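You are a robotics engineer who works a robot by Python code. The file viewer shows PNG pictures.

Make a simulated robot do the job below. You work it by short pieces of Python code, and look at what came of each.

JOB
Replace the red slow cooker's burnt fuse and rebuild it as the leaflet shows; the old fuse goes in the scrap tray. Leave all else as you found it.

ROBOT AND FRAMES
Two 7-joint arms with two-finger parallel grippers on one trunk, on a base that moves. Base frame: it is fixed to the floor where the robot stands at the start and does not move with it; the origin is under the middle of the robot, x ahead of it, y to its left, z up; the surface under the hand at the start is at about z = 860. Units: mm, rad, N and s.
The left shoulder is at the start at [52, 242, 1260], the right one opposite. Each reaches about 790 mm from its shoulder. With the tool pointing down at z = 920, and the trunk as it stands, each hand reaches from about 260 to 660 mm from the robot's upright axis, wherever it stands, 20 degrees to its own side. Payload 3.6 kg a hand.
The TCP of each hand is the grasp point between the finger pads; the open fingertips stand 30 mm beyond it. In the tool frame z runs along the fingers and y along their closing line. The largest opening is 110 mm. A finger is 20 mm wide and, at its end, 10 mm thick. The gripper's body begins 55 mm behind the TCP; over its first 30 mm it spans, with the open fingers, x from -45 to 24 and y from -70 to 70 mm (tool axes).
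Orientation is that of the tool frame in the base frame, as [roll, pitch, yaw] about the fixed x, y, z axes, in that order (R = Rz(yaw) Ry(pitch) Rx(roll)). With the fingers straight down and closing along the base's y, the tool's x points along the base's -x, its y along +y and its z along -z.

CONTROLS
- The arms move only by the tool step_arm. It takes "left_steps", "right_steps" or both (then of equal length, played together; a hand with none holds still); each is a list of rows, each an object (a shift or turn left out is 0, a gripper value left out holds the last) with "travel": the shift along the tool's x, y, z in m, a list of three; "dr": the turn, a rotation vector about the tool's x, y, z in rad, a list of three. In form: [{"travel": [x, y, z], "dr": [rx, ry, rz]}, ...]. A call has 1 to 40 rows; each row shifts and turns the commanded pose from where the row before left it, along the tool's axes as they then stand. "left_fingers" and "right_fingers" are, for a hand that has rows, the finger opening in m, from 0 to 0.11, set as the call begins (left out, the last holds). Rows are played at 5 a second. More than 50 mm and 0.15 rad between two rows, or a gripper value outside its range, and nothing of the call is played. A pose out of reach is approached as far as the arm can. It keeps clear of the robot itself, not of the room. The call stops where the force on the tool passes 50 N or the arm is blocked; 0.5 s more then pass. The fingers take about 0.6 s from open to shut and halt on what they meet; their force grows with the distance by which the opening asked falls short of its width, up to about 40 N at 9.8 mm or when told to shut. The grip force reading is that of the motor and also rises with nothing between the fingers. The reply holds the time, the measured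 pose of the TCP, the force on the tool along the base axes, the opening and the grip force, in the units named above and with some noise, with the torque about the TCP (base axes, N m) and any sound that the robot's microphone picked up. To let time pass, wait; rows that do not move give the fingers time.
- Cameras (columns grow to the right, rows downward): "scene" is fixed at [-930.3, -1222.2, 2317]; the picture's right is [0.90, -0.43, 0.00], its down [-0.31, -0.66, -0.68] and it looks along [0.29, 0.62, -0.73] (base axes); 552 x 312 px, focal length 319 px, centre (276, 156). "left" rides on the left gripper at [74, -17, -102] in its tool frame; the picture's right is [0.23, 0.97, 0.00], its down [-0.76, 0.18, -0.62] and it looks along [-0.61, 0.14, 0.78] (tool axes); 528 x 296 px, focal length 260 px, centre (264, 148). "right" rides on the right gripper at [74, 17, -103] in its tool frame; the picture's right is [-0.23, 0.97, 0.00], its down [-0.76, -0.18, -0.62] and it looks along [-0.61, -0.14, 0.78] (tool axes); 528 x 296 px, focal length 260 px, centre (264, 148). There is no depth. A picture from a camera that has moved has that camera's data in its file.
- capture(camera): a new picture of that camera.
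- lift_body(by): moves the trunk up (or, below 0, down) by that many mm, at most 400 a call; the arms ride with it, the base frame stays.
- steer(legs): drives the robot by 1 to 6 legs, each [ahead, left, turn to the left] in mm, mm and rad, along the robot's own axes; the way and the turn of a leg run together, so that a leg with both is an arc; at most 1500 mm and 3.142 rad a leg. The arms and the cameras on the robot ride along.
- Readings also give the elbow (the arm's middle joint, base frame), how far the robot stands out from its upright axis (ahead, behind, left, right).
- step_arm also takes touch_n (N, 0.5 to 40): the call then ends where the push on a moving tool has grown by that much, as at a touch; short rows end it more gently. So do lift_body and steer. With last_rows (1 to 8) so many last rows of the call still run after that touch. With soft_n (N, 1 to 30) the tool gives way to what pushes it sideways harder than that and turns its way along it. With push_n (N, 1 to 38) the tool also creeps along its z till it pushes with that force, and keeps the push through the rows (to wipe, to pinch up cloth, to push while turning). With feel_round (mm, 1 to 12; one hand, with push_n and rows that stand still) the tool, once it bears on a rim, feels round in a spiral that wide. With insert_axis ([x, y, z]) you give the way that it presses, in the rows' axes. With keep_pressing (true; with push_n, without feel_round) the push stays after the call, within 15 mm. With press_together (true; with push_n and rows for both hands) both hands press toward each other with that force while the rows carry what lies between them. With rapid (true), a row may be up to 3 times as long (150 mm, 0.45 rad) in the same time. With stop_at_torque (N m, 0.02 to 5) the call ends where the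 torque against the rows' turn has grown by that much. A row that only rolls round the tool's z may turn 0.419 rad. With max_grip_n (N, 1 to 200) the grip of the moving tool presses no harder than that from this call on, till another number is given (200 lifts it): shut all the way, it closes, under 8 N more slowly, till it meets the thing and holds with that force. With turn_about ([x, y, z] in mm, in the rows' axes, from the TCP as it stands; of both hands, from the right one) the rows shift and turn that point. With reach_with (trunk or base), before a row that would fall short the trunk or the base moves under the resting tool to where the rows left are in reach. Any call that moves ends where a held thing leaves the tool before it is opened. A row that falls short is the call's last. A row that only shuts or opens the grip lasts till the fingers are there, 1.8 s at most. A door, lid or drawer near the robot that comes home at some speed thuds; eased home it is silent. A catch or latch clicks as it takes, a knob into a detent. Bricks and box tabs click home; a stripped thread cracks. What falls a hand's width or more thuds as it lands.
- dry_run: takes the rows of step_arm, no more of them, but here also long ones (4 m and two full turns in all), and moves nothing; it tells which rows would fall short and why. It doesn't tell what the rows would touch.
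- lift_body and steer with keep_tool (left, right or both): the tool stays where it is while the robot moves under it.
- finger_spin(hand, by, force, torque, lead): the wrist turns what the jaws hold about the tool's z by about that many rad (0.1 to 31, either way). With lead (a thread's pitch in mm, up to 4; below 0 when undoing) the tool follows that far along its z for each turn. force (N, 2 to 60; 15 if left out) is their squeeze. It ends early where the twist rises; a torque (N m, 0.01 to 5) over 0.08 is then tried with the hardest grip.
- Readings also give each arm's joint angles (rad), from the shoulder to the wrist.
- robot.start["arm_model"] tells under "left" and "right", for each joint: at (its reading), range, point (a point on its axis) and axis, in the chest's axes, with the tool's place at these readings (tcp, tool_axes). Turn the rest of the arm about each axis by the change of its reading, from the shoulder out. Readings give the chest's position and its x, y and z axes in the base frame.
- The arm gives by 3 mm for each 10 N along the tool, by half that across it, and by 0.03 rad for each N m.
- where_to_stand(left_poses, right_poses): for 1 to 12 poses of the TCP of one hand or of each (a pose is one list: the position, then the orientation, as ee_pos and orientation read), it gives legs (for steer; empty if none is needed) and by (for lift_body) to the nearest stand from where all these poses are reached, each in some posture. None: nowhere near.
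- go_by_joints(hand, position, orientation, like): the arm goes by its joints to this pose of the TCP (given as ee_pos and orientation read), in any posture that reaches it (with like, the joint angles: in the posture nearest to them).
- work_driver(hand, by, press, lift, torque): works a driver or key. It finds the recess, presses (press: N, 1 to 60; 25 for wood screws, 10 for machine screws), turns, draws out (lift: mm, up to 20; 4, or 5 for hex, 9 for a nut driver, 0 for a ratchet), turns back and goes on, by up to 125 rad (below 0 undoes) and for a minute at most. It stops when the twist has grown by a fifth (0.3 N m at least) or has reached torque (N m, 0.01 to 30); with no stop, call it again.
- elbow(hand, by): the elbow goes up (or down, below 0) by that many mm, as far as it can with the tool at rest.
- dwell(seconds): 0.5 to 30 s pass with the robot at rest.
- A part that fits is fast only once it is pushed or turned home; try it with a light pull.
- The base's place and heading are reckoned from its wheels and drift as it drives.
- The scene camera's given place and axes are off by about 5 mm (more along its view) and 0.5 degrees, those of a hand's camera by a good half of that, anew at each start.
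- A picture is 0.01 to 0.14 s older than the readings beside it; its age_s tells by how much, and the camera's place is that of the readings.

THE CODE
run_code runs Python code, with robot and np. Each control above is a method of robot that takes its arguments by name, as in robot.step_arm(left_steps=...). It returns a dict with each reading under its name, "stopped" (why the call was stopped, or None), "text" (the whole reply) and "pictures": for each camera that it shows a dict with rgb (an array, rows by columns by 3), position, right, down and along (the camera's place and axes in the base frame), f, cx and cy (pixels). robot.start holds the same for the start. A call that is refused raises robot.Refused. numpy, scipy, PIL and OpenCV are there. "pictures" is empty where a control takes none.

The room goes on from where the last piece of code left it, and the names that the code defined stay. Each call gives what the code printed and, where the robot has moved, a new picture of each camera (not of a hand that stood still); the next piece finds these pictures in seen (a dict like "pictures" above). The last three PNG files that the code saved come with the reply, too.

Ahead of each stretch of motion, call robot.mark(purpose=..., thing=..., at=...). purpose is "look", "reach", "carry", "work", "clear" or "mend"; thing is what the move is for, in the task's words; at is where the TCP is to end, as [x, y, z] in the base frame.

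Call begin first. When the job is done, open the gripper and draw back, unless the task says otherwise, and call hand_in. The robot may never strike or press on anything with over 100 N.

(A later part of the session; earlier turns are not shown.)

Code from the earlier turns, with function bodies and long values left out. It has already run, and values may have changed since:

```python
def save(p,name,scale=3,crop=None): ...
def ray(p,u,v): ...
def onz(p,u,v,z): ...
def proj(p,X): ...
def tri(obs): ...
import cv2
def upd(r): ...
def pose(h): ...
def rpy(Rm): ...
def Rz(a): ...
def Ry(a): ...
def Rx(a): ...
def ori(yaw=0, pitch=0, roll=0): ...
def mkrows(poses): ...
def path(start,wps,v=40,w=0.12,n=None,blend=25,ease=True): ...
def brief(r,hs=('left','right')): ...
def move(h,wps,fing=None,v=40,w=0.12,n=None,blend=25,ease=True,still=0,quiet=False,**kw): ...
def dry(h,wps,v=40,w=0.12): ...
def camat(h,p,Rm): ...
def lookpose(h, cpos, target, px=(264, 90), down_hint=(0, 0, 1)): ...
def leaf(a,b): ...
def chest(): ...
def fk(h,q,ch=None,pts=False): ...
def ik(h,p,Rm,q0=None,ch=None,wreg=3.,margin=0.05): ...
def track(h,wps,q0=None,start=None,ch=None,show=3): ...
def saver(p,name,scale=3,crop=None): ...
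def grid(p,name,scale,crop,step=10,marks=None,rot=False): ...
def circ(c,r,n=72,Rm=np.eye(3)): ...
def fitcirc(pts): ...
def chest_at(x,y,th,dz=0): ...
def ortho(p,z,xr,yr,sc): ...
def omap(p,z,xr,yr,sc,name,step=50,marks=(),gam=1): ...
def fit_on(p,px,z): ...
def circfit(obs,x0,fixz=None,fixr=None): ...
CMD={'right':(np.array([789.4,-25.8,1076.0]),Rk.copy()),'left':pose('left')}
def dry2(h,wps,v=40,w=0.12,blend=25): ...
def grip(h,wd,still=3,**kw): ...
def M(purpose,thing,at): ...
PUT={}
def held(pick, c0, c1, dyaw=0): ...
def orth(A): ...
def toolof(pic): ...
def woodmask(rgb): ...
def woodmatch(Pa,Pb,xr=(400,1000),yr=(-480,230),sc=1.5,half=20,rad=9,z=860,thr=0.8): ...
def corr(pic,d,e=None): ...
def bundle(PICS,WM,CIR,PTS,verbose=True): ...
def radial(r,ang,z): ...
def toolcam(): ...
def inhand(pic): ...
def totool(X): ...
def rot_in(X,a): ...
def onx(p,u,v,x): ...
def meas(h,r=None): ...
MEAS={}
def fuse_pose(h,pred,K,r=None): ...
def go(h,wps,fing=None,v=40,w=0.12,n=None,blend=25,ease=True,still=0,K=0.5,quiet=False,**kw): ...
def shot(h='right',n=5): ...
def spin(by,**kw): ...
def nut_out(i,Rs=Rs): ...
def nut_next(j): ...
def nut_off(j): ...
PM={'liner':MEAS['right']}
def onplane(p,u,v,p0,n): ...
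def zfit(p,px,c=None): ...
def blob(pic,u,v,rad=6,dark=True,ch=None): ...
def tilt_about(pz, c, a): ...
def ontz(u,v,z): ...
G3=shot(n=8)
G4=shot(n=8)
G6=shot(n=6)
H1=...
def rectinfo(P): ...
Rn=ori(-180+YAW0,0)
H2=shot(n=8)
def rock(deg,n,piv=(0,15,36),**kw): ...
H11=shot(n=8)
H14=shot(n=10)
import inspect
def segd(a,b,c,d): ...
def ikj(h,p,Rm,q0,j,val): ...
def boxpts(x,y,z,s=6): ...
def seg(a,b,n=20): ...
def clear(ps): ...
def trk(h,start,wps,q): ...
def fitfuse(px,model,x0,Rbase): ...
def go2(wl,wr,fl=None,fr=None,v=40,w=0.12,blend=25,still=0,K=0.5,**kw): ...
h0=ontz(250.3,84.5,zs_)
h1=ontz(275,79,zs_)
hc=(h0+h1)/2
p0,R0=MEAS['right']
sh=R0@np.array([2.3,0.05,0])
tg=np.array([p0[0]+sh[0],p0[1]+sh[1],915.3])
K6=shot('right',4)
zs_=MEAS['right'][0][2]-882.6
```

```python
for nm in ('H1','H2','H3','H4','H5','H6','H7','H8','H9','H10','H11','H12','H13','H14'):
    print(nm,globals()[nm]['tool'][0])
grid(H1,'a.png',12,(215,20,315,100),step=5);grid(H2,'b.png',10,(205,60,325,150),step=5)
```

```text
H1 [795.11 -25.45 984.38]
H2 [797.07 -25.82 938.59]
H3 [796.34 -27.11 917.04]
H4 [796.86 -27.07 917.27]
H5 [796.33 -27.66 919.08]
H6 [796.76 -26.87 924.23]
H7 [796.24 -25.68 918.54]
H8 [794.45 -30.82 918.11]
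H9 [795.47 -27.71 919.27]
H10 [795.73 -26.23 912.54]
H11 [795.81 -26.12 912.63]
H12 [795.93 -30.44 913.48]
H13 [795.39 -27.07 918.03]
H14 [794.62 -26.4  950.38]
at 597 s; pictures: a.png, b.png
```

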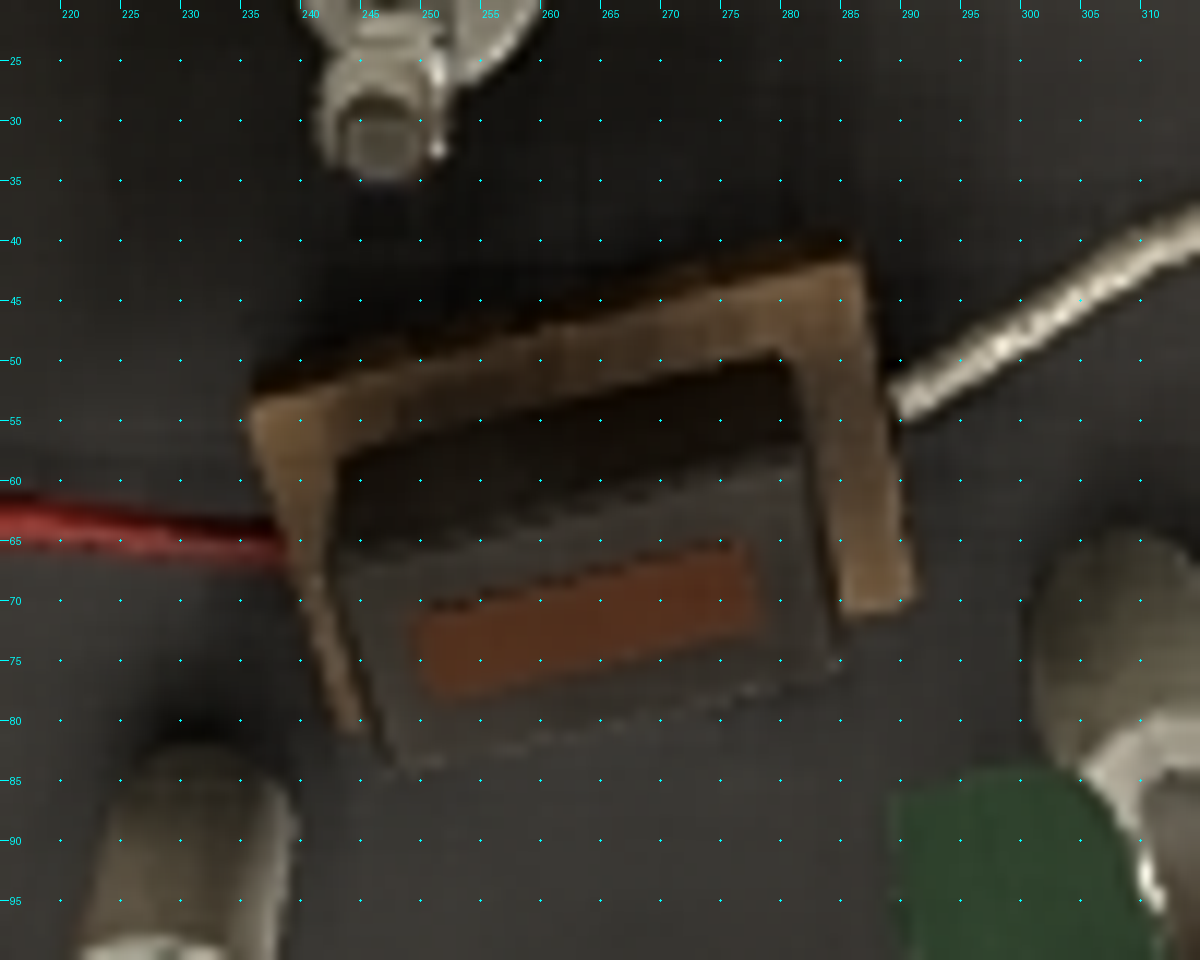

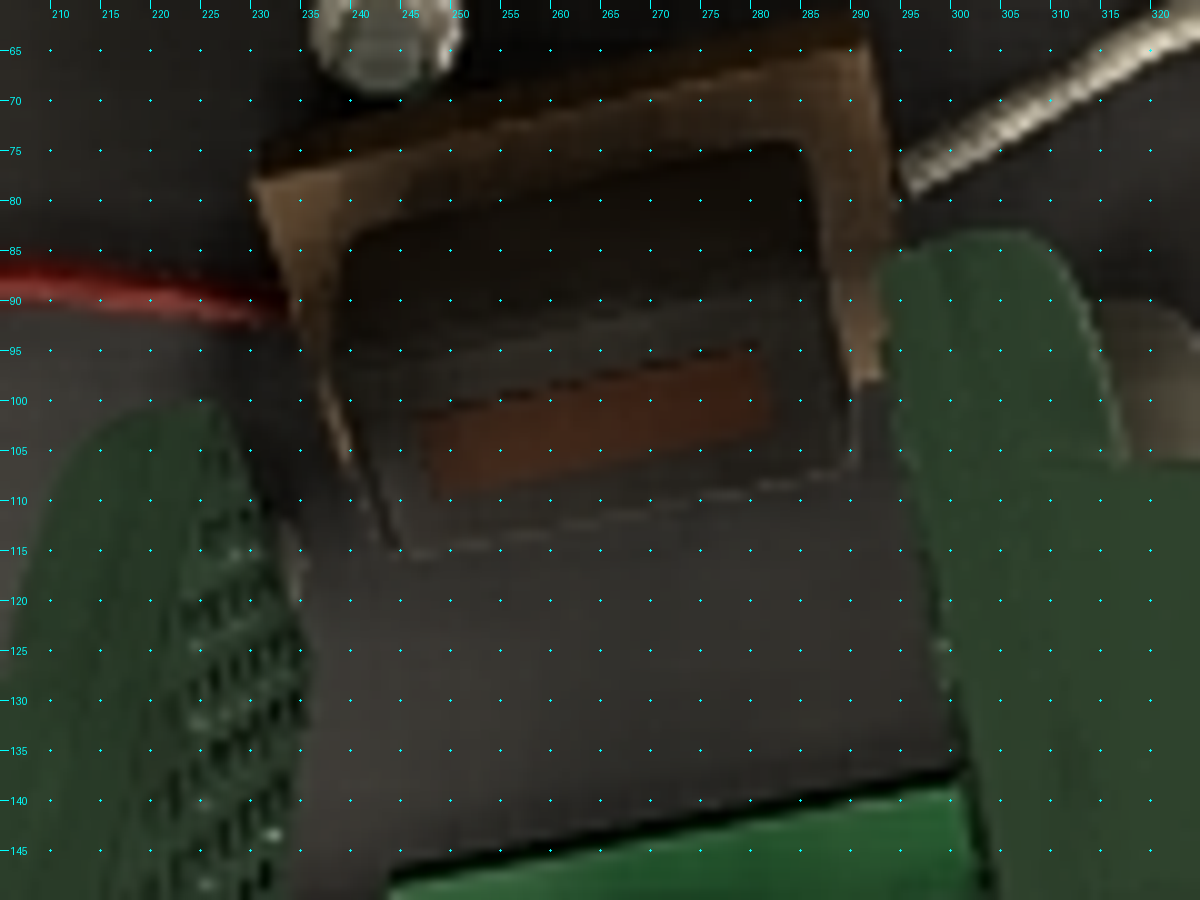

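```python
z=56
a,b=ontz(230,77.7,z),ontz(292,64,z);c,d=ontz(239,83.3,z),ontz(285.7,73.7,z)
print(a,b,np.linalg.norm(a-b));print(c,d);print('front edge gap',(a+b)/2-(c+d)/2)
for h_ in (19,20,20.5,21): print(h_,ontz(264.5,102,z-h_)-((a+b)/2-[11.83,0.06,0]))
print('label len',[np.linalg.norm(ontz(246,101.3,z-h_)-ontz(280.8,94.3,z-h_)) for h_ in (20,)])
```

```text
[ 12.43 -19.43  56.  ] [12.14 22.09 56.  ] 41.516289801535486
[  7.27 -14.76  56.  ] [ 6.69 17.   56.  ]
front edge gap [5.3  0.21 0.  ]
19 [ -0.83  -0.24 -19.  ]
20 [ -0.31  -0.12 -20.  ]
20.5 [ -0.05  -0.06 -20.5 ]
21 [  0.22   0.   -21.  ]
label len [np.float64(21.860273757326784)]
at 597 s; pictures: none, as the robot has not moved
```

```python
p0,R0=MEAS['right'];CMD['right']=MEAS['right']
sh=R0@np.array([-1.5,1.0,0]);tg=np.array([p0[0]+sh[0],p0[1]+sh[1],915.3])
M('work','push the new fuse into its socket',tg)
r=go('right',[(tg+[0,0,7.5],R0),(tg+[0,0,-2],R0)],v=1.6,blend=0,ease=False,touch_n=4)
K7=shot('right',4);grid(K7,'a.png',8,(190,40,340,160),step=10)
```

```text
t 599.0 stopped: stopped in row 6 (right hand): the force on the tool changed by as much as was asked; the commanded pose now lies on the row's line, as far along as the tool got
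  right [797.1, -27.2, 919.6] [3.141, 0.0, -0.204] F [-0.1, 1.9, -1.5] M [0.05, -0.03, -0.05] w 30.8 g 39.8
   right joints allow a turn about the tool's z of: [2.269, -3.665] | stopped in row 6 (right hand): the force on the tool changed by as much as was asked; the commanded pose now lies on the row's line, as far along as the tool got
   meas [796.85 -27.5  919.72] off cmd [-0.54  0.25  6.42] [0.1  0.03 0.11]
at 599 s; pictures: scene, right, a.png
```

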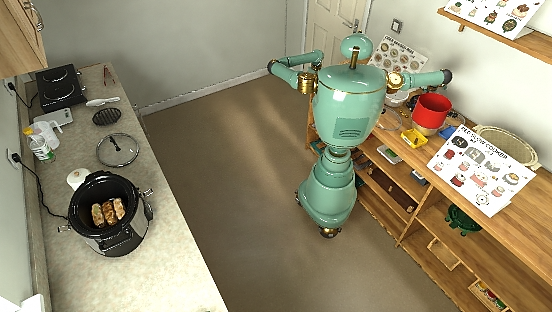

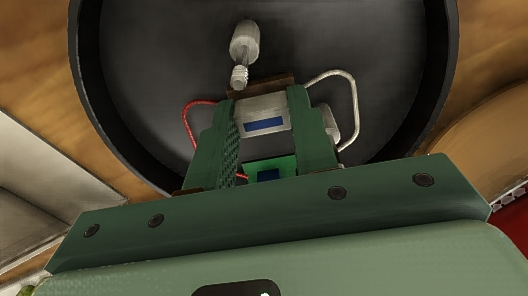

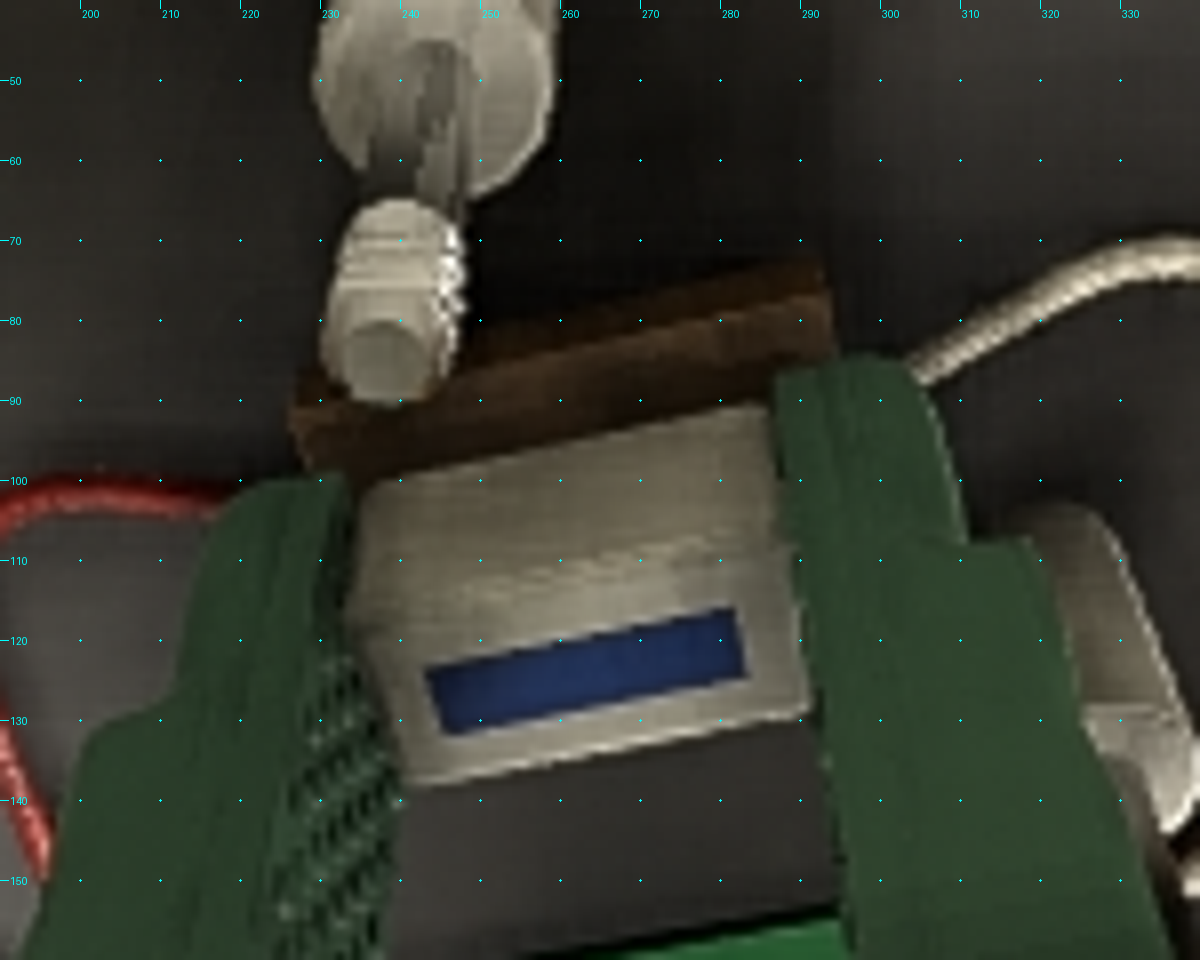

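```python
a,b=ontz(226,91.5,37.1),ontz(293.7,76.3,37.1);print((a+b)/2-[11.83,0.06,0],np.linalg.norm(a-b))
r=go('right',[],still=8,push_n=20)
K8=shot('right',4);grid(K8,'a.png',8,(190,40,340,160),step=10)
```

```text
[ 0.12  0.61 37.1 ] 41.585403288678975
t 600.8 stopped: None
  right [797.0, -27.0, 914.8] [3.139, -0.002, -0.204] F [0.9, -4.5, 20.3] M [-0.03, 0.1, -0.07] w 30.8 g 40.2
   right joints allow a turn about the tool's z of: [2.269, -3.665] | heard: snap
   meas [797.52 -26.84 915.11] off cmd [ 0.67  0.66 -4.61] [-0.12  0.05  0.01]
at 601 s; pictures: scene, right, a.png
```

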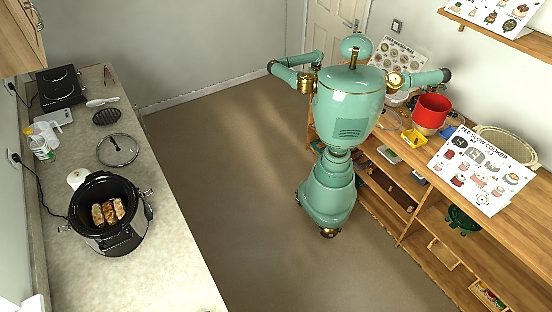

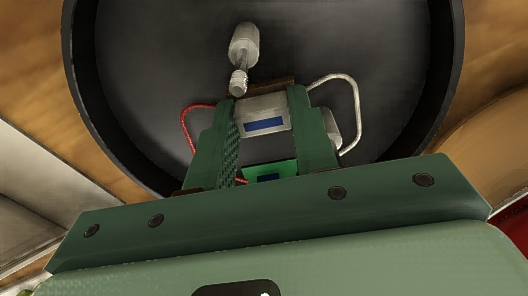

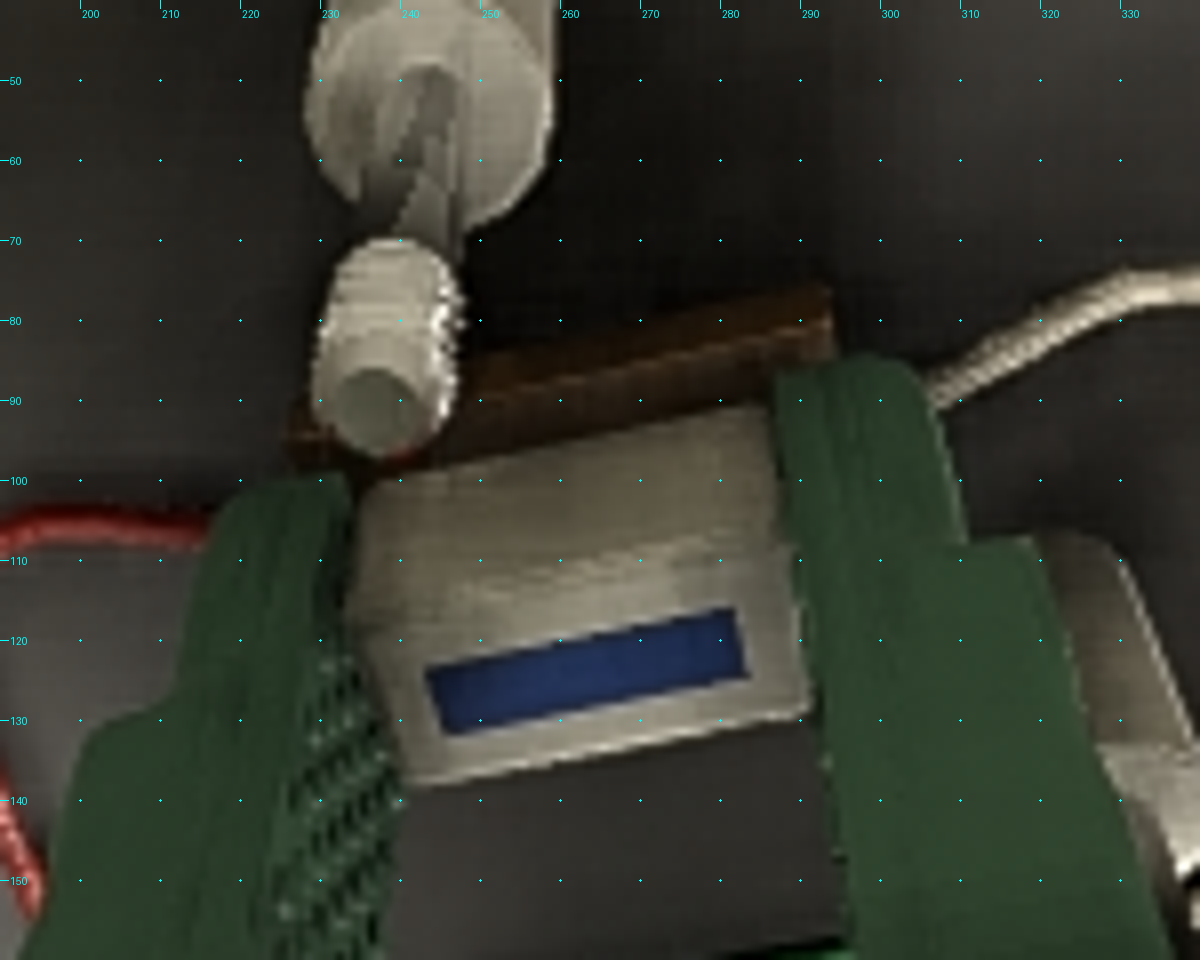

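```python
c=robot.capture(camera='right');print(c['text'])
```

```text
taken
at 601 s; pictures: none, as the robot has not moved
```

```python
M('work','light pull on the new fuse',MEAS['right'][0]+[0,0,1])
r=upd(robot.step_arm(right_steps=[{'travel':[0,0,-0.0006]}]*2+[{'travel':[0,0,0]}]*3));brief(r,('right',));print(r['text'])
MEAS['right']=meas('right',r);print(MEAS['right'][0])
```

```text
t 601.8 stopped: None
  right [797.0, -27.0, 914.8] [3.141, 0.0, -0.204] F [-0.3, -2.8, 16.1] M [-0.02, 0.14, -0.11] w 30.8 g 40.0
   right joints allow a turn about the tool's z of: [2.269, -3.665]
clock: 601.8
left_ee_pos: [95.2, 347.8, 1046.3]
left_orientation: [-3.14, -0.003, -2.0]
left_contact_force: [1.0, 0.4, -0.8]
left_mean force: [-0.2, -0.06, -0.32]
left_moment: [0.01, 0.01, -0.01]
left_grip_width: 36.3
left_grip_force: 0.0
left_joint angles: [1.424, 0.709, -1.389, 2.11, 2.14, -2.077, 2.084]
left_elbow: [-189.0, 386.9, 1208.0]
right_ee_pos: [797.0, -27.0, 914.8]
right_orientation: [3.141, 0.0, -0.204]
right_contact_force: [-0.3, -2.8, 16.1]
right_mean force: [0.35, -3.09, 16.26]
right_moment: [-0.02, 0.14, -0.11]
right_grip_width: 30.8
right_grip_force: 40.0
right_joint angles: [-0.962, 1.735, 0.342, 1.264, -1.515, 1.093, 0.74]
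right_elbow: [619.5, -181.8, 1269.8]
right joints allow a turn about the tool's z of: [2.269, -3.665]
trunk travel left (down, up): [-375.0, 389.0]
robot x, y, heading: [73.0, -63.0, 1.142]
stands out: [442.0, 304.0, 490.0, 747.0]
chest position: [82.6, -34.1, 1262.8]
chest axes: [[0.4142, 0.906, -0.0869], [-0.9095, 0.4157, -0.0011], [0.0351, 0.0796, 0.9962]]
[797.53 -26.88 915.11]
at 602 s; pictures: scene
```

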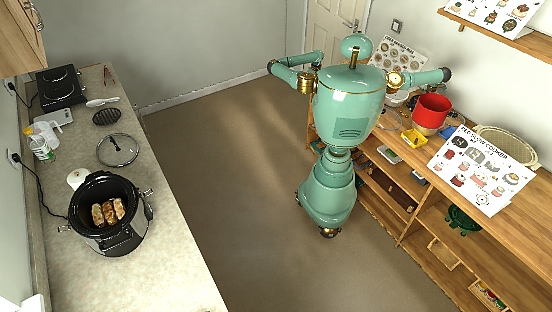

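```python
R0=MEAS['right'][1];d_=R0.T@np.array([0,-0.45,5.9])/1000/3
r=upd(robot.step_arm(right_steps=[{'travel':[float(a) for a in d_]}]*3+[{'travel':[0,0,0]}]*3));brief(r,('right',));print(r['right_mean force'])
MEAS['right']=meas('right',r);CMD['right']=MEAS['right'];print(MEAS['right'][0])
K9=shot('right',3);grid(K9,'a.png',8,(190,40,340,160),step=10)
```

```text
t 603.1 stopped: None
  right [797.0, -27.1, 914.8] [3.141, 0.0, -0.204] F [0.9, 3.0, -0.3] M [0.09, 0.06, -0.07] w 30.8 g 39.5
   right joints allow a turn about the tool's z of: [2.269, -3.665]
[1.04, 1.92, 0.61]
[797.55 -26.94 915.14]
at 603 s; pictures: scene, a.png
```

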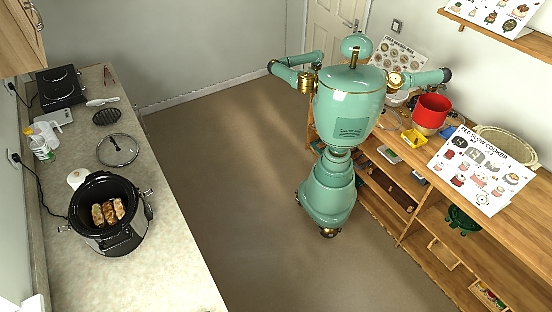

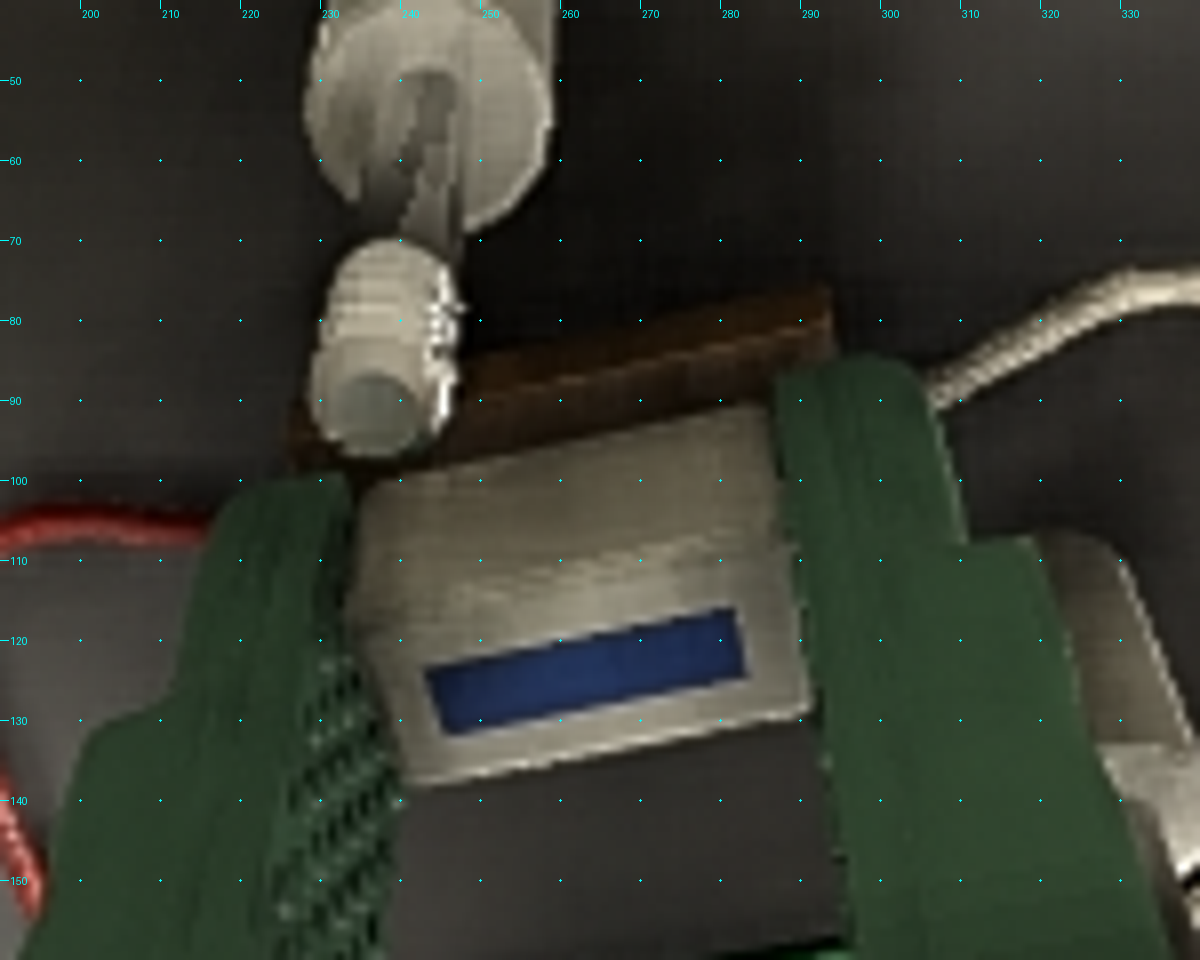

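```python
d_=R0.T@np.array([0.1,0.15,1.3])/1000
r=upd(robot.step_arm(right_steps=[{'travel':[float(a) for a in d_]}]+[{'travel':[0,0,0]}]*4));brief(r,('right',));print(r['right_mean force'])
MEAS['right']=meas('right',r);CMD['right']=(MEAS['right'][0]+[0,0,1],MEAS['right'][1]);print(MEAS['right'][0])
print(PUT['shield'],PM['shield'])
```

```text
t 604.2 stopped: None
  right [796.1, -27.1, 913.8] [3.139, 0.002, -0.207] F [-0.3, 1.4, -4.5] M [0.08, 0.02, -0.06] w 30.8 g 39.9
   right joints allow a turn about the tool's z of: [2.269, -3.665]
[0.94, 2.18, -3.07]
[796.37 -27.62 914.18]
(array([640.5 , 122.13, 975.13]), array([[ 0.95,  0.31,  0.  ],
       [ 0.31, -0.95, -0.  ],
       [-0.  ,  0.  , -1.  ]])) (array([798.52, -25.93, 939.48]), array([[ 0.95,  0.31,  0.01],
       [ 0.31, -0.95, -0.  ],
       [ 0.01,  0.  , -1.  ]]))
at 604 s; pictures: scene
```

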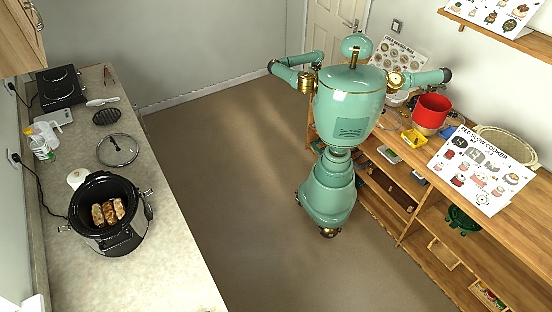

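```python
p0,R0=CMD['right']
M('clear','new fuse',p0+[0,0,70])
r=grip('right',37,still=3,quiet=True)
r=go('right',[(p0+[0,0,70],R0)],v=22,quiet=True,K=0.7)
L1=shot('right',4)
ps_,Rs_=PUT['shield']
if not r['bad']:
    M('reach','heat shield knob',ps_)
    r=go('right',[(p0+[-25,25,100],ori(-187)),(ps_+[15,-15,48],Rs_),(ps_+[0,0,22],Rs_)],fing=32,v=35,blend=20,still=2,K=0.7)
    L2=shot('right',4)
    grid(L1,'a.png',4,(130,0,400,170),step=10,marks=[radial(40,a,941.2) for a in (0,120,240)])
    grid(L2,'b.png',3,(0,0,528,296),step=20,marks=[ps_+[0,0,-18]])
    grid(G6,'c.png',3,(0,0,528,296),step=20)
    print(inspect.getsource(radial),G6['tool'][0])
```

```text
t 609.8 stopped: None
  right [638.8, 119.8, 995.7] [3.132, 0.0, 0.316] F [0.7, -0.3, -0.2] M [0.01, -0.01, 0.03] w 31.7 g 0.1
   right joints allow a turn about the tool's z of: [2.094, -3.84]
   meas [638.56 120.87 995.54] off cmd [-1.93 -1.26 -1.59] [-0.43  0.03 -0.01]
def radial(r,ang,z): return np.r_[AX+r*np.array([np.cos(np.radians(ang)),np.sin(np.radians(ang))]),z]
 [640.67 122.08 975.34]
at 610 s; pictures: scene, right, a.png, b.png, c.png
```

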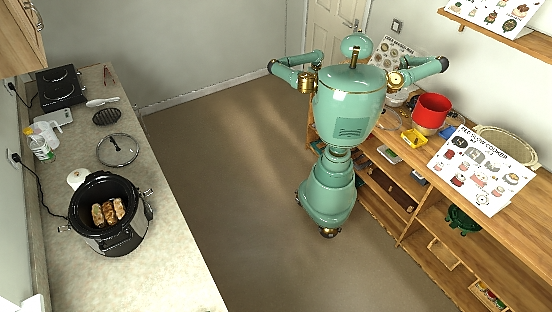

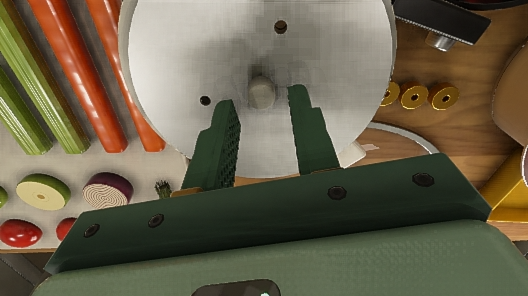

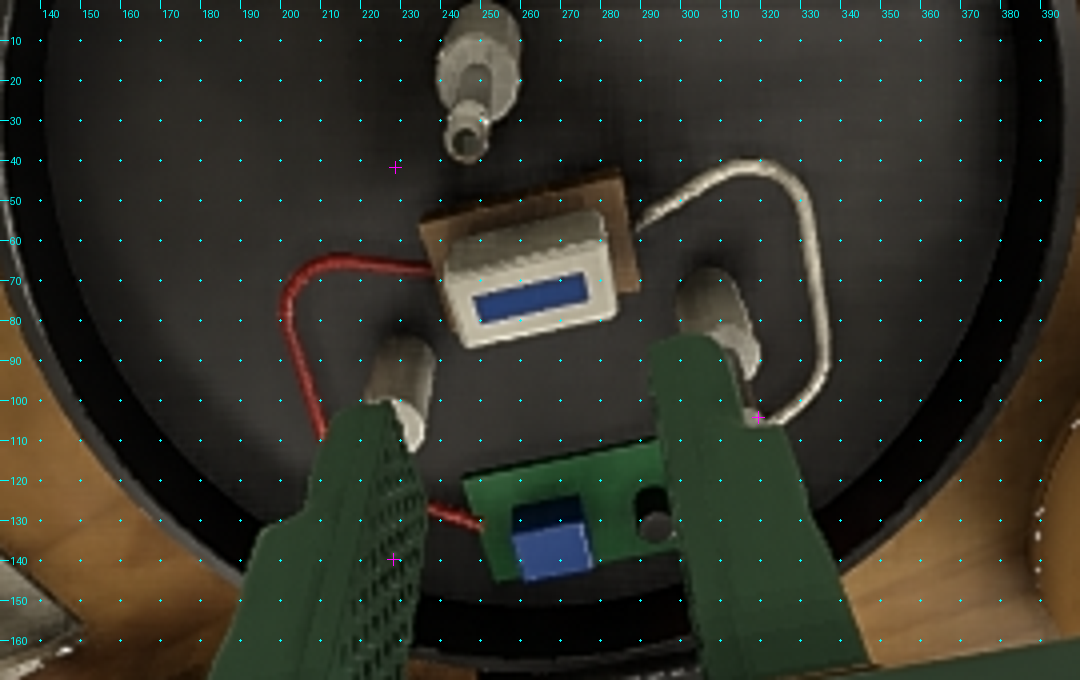

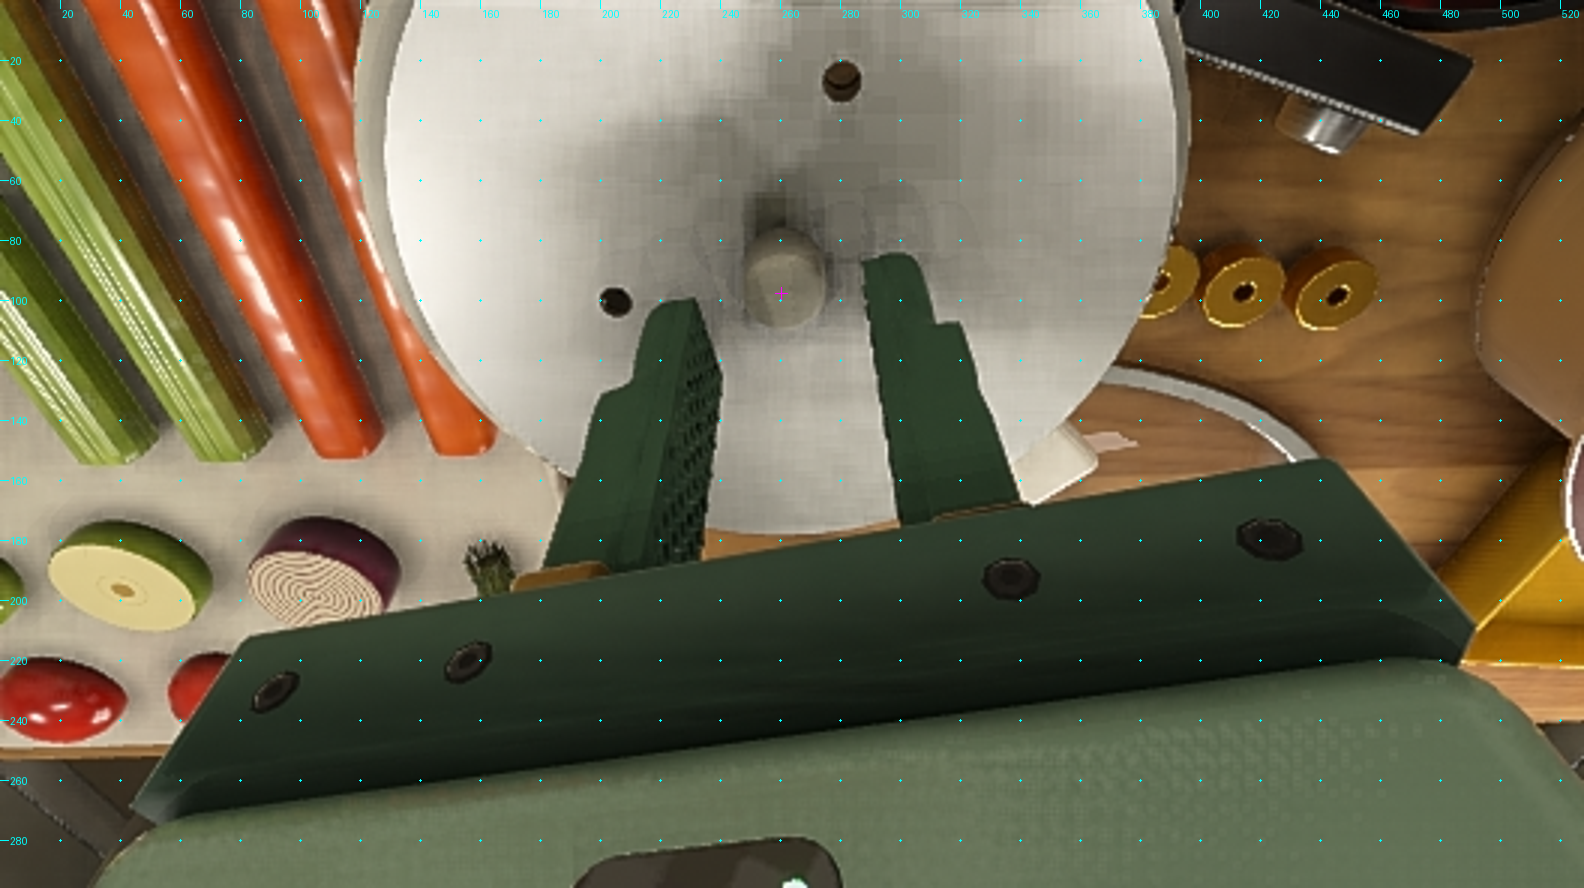

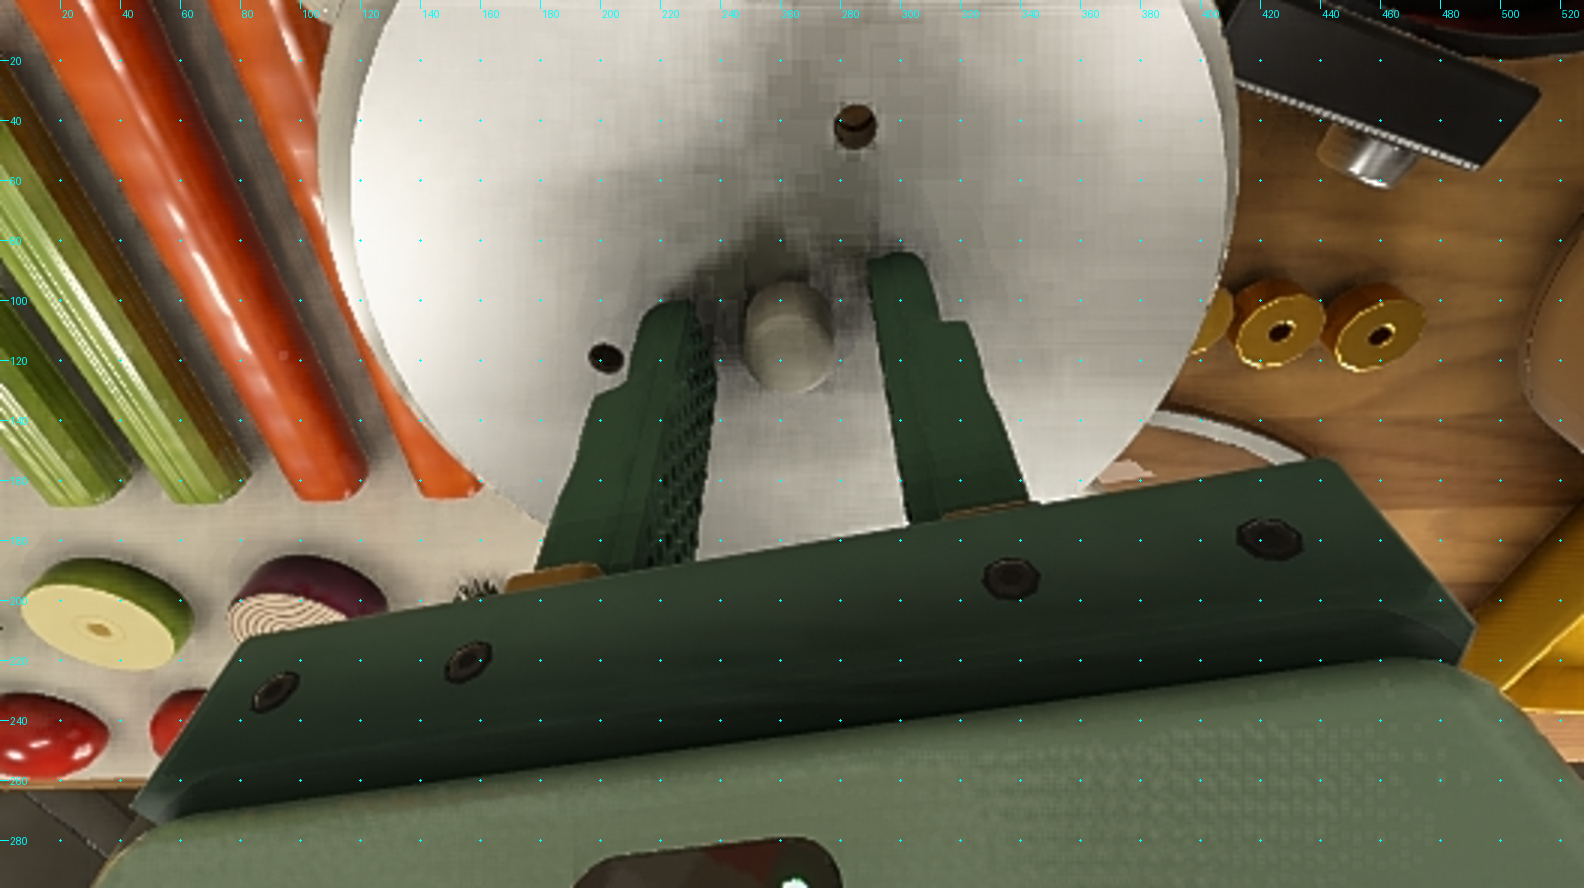

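```python
zz=MEAS['right'][0][2]-G6['tool'][0][2]
a=np.array([ontz(280.3,26.8,31.5+zz),ontz(205.2,100.5,31.5+zz)]);b=np.array([ontz(285,42,31.5),ontz(202,119.3,31.5)])
print(a,b,(a-b).mean(0),np.linalg.norm(a[0]-a[1]),np.linalg.norm(b[0]-b[1]))
p0,R0=MEAS['right'];CMD['right']=MEAS['right']
tg=p0+R0@(a-b).mean(0);print(tg,ps_)
tg[2]=975.6
r=go('right',[(tg+[0,0,9],Rs_),(tg,Rs_)],v=5,blend=3,touch_n=3,still=1)
if not r['bad']:
    r=grip('right',0,still=5,max_grip_n=40)
    L3=shot('right',4);grid(L3,'a.png',5,(160,20,340,160),step=10);grid(G3,'b.png',5,(160,20,340,160),step=10);grid(G4,'c.png',3,(0,0,528,296),step=20)
    print(G3['tool'][0],G4['tool'][0])
```

```text
[[ 36.73  19.03  51.7 ]
 [  2.33 -40.    51.7 ]] [[ 33.91  19.95  31.5 ]
 [ -0.34 -39.37  31.5 ]] [ 2.74 -0.77 20.2 ] 68.32344013036194 68.49805028045627
[641.   122.25 975.34] [640.5  122.13 975.13]
t 611.7 stopped: None
  right [642.6, 122.2, 975.3] [-3.138, 0.001, 0.316] F [-0.1, -0.2, -0.5] M [-0.03, -0.03, 0.0] w 31.7 g 0.0
   right joints allow a turn about the tool's z of: [2.094, -3.84]
   meas [641.7  122.25 975.17] off cmd [ 0.7   0.   -0.43] [ 0.38 -0.04 -0.03]
t 613.0 stopped: None
  right [642.9, 122.6, 975.5] [-3.138, 0.001, 0.316] F [-0.1, 0.4, -0.2] M [0.07, -0.01, 0.03] w 16.8 g 39.7
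   right joints allow a turn about the tool's z of: [2.094, -3.84]
   meas [642.02 122.66 975.39] off cmd [0.67 0.41 0.01] [ 0.2  -0.03 -0.02]
[798.52 -25.93 939.48] [798.34 -25.39 983.06]
at 613 s; pictures: scene, right, a.png, b.png, c.png
```

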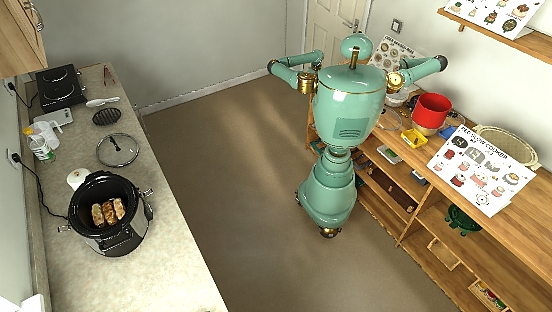

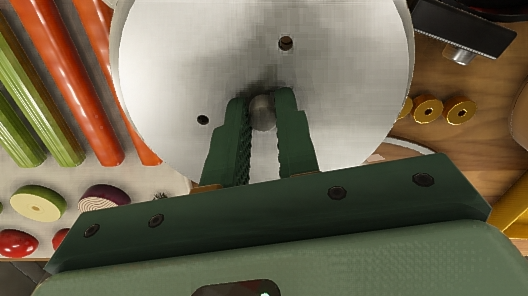

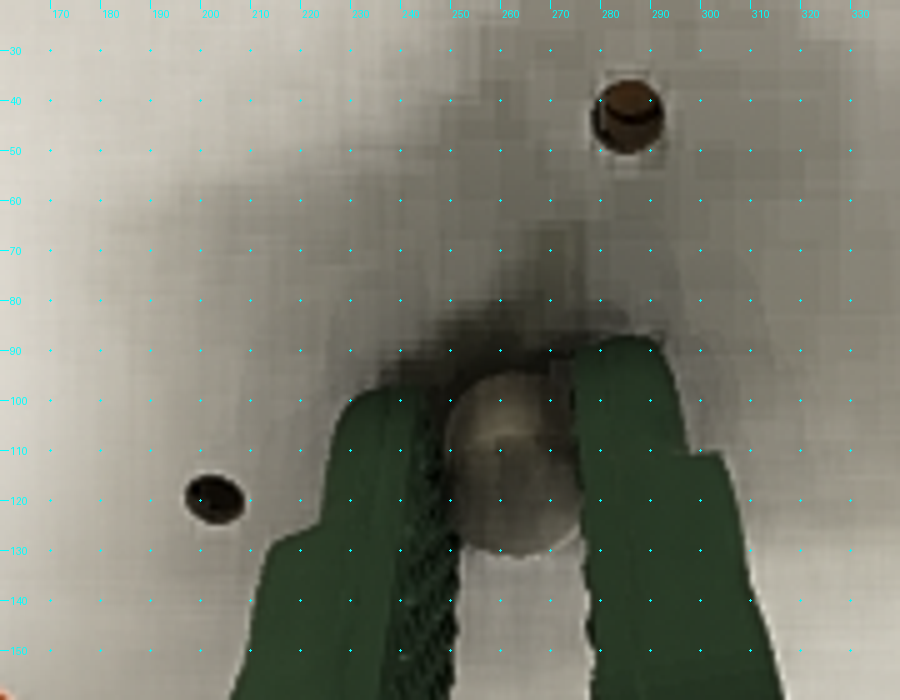

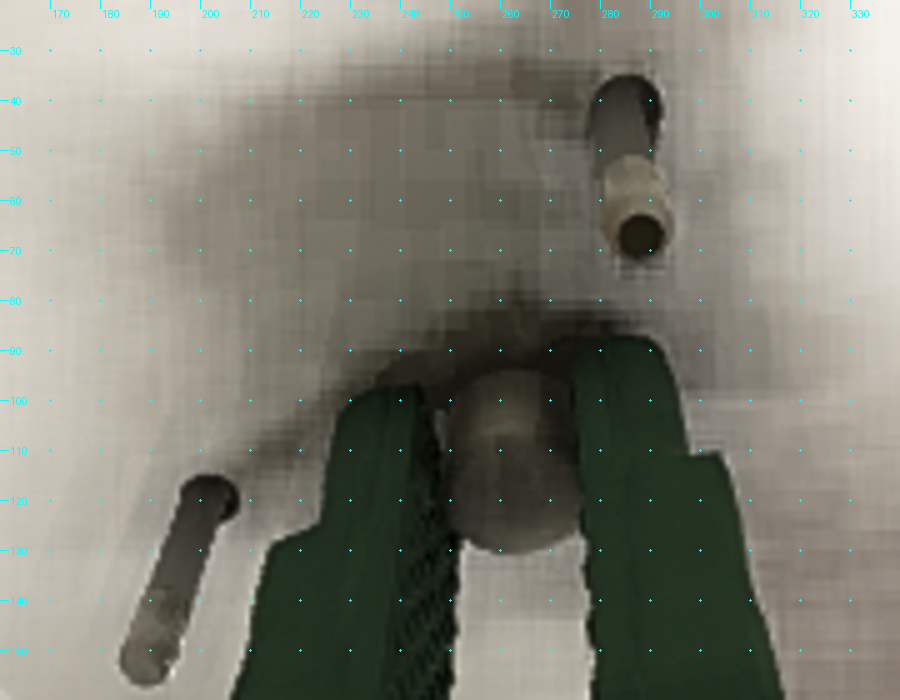

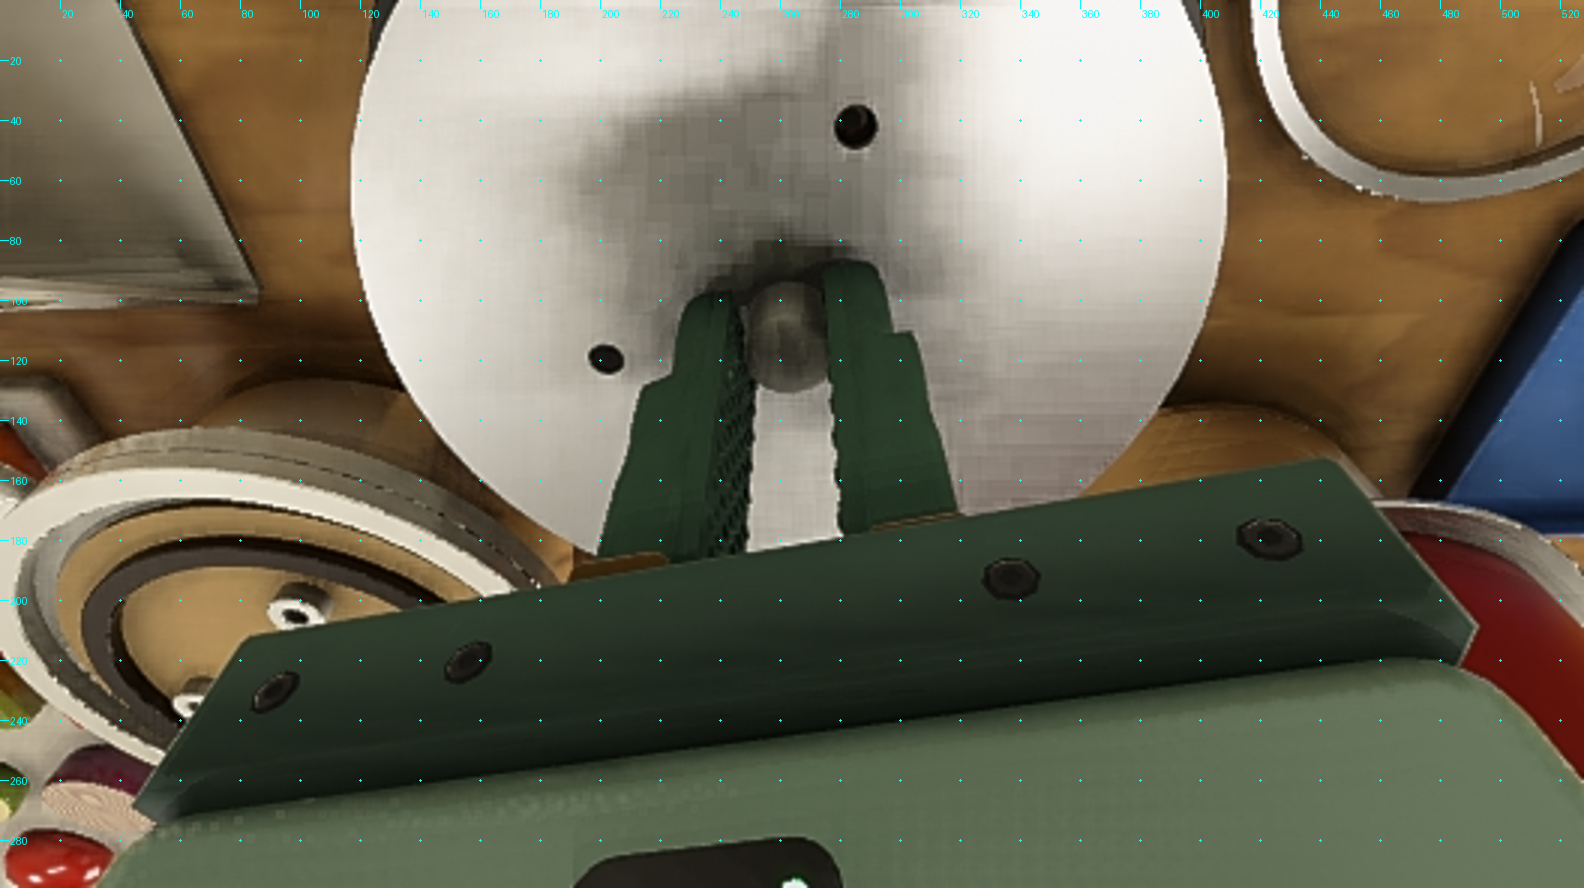

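```python
def gray(p): return cv2.cvtColor(np.asarray(p['rgb']).astype(np.float32),cv2.COLOR_RGB2GRAY)
def match(pa_,pb_,u,v,z,hw=9,sr=9):
    # point seen at (u,v) in pa_ at height z: where is it in pb_ ? (patch warped by the plane z)
    X=onz(pa_,u,v,z);ub,vb=proj(pb_,X);S_=4
    src=np.float32([[u-20,v-20],[u+20,v-20],[u+20,v+20],[u-20,v+20]]);dst=np.float32([proj(pb_,onz(pa_,a,b,z)) for a,b in src])
    Hm=cv2.getPerspectiveTransform(src,dst)
    def samp(img,Hm,h):
        g=np.arange(-h,h+1e-6,1/S_);U,V=np.meshgrid(u+g,v+g);W=Hm@np.array([U.ravel(),V.ravel(),np.ones(U.size)])
        return cv2.remap(img,(W[0]/W[2]-.5).reshape(U.shape).astype(np.float32),(W[1]/W[2]-.5).reshape(U.shape).astype(np.float32),cv2.INTER_CUBIC,borderMode=cv2.BORDER_REPLICATE)
    T=samp(gray(pa_),np.eye(3),hw);I=samp(gray(pb_),Hm,hw+sr)
    c=cv2.matchTemplate(I,T,cv2.TM_CCOEFF_NORMED);j,i=np.unravel_index(c.argmax(),c.shape)
    du,dv=i/S_-sr,j/S_-sr;W=Hm@[u+du,v+dv,1]
    Y=onz(pb_,W[0]/W[2],W[1]/W[2],z)
    return X,Y,float(c.max())
def cmp(pa_,pb_,pts,**k):
    out=[]
    for u,v,z in pts:
        X,Y,c=match(pa_,pb_,u,v,z,**k);print('  ',(u,v,z),X[:2],'shift',(Y-X)[:2],round(c,2));out.append((X,Y,c))
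    return out
grid(H1,'a.png',3,(0,0,528,296),step=20);grid(L1,'b.png',3,(0,0,528,296),step=20)
print(H1['tool'][0],L1['tool'][0])
```

```text
[795.11 -25.45 984.38] [797.67 -27.97 985.7 ]
at 613 s; pictures: a.png, b.png
```

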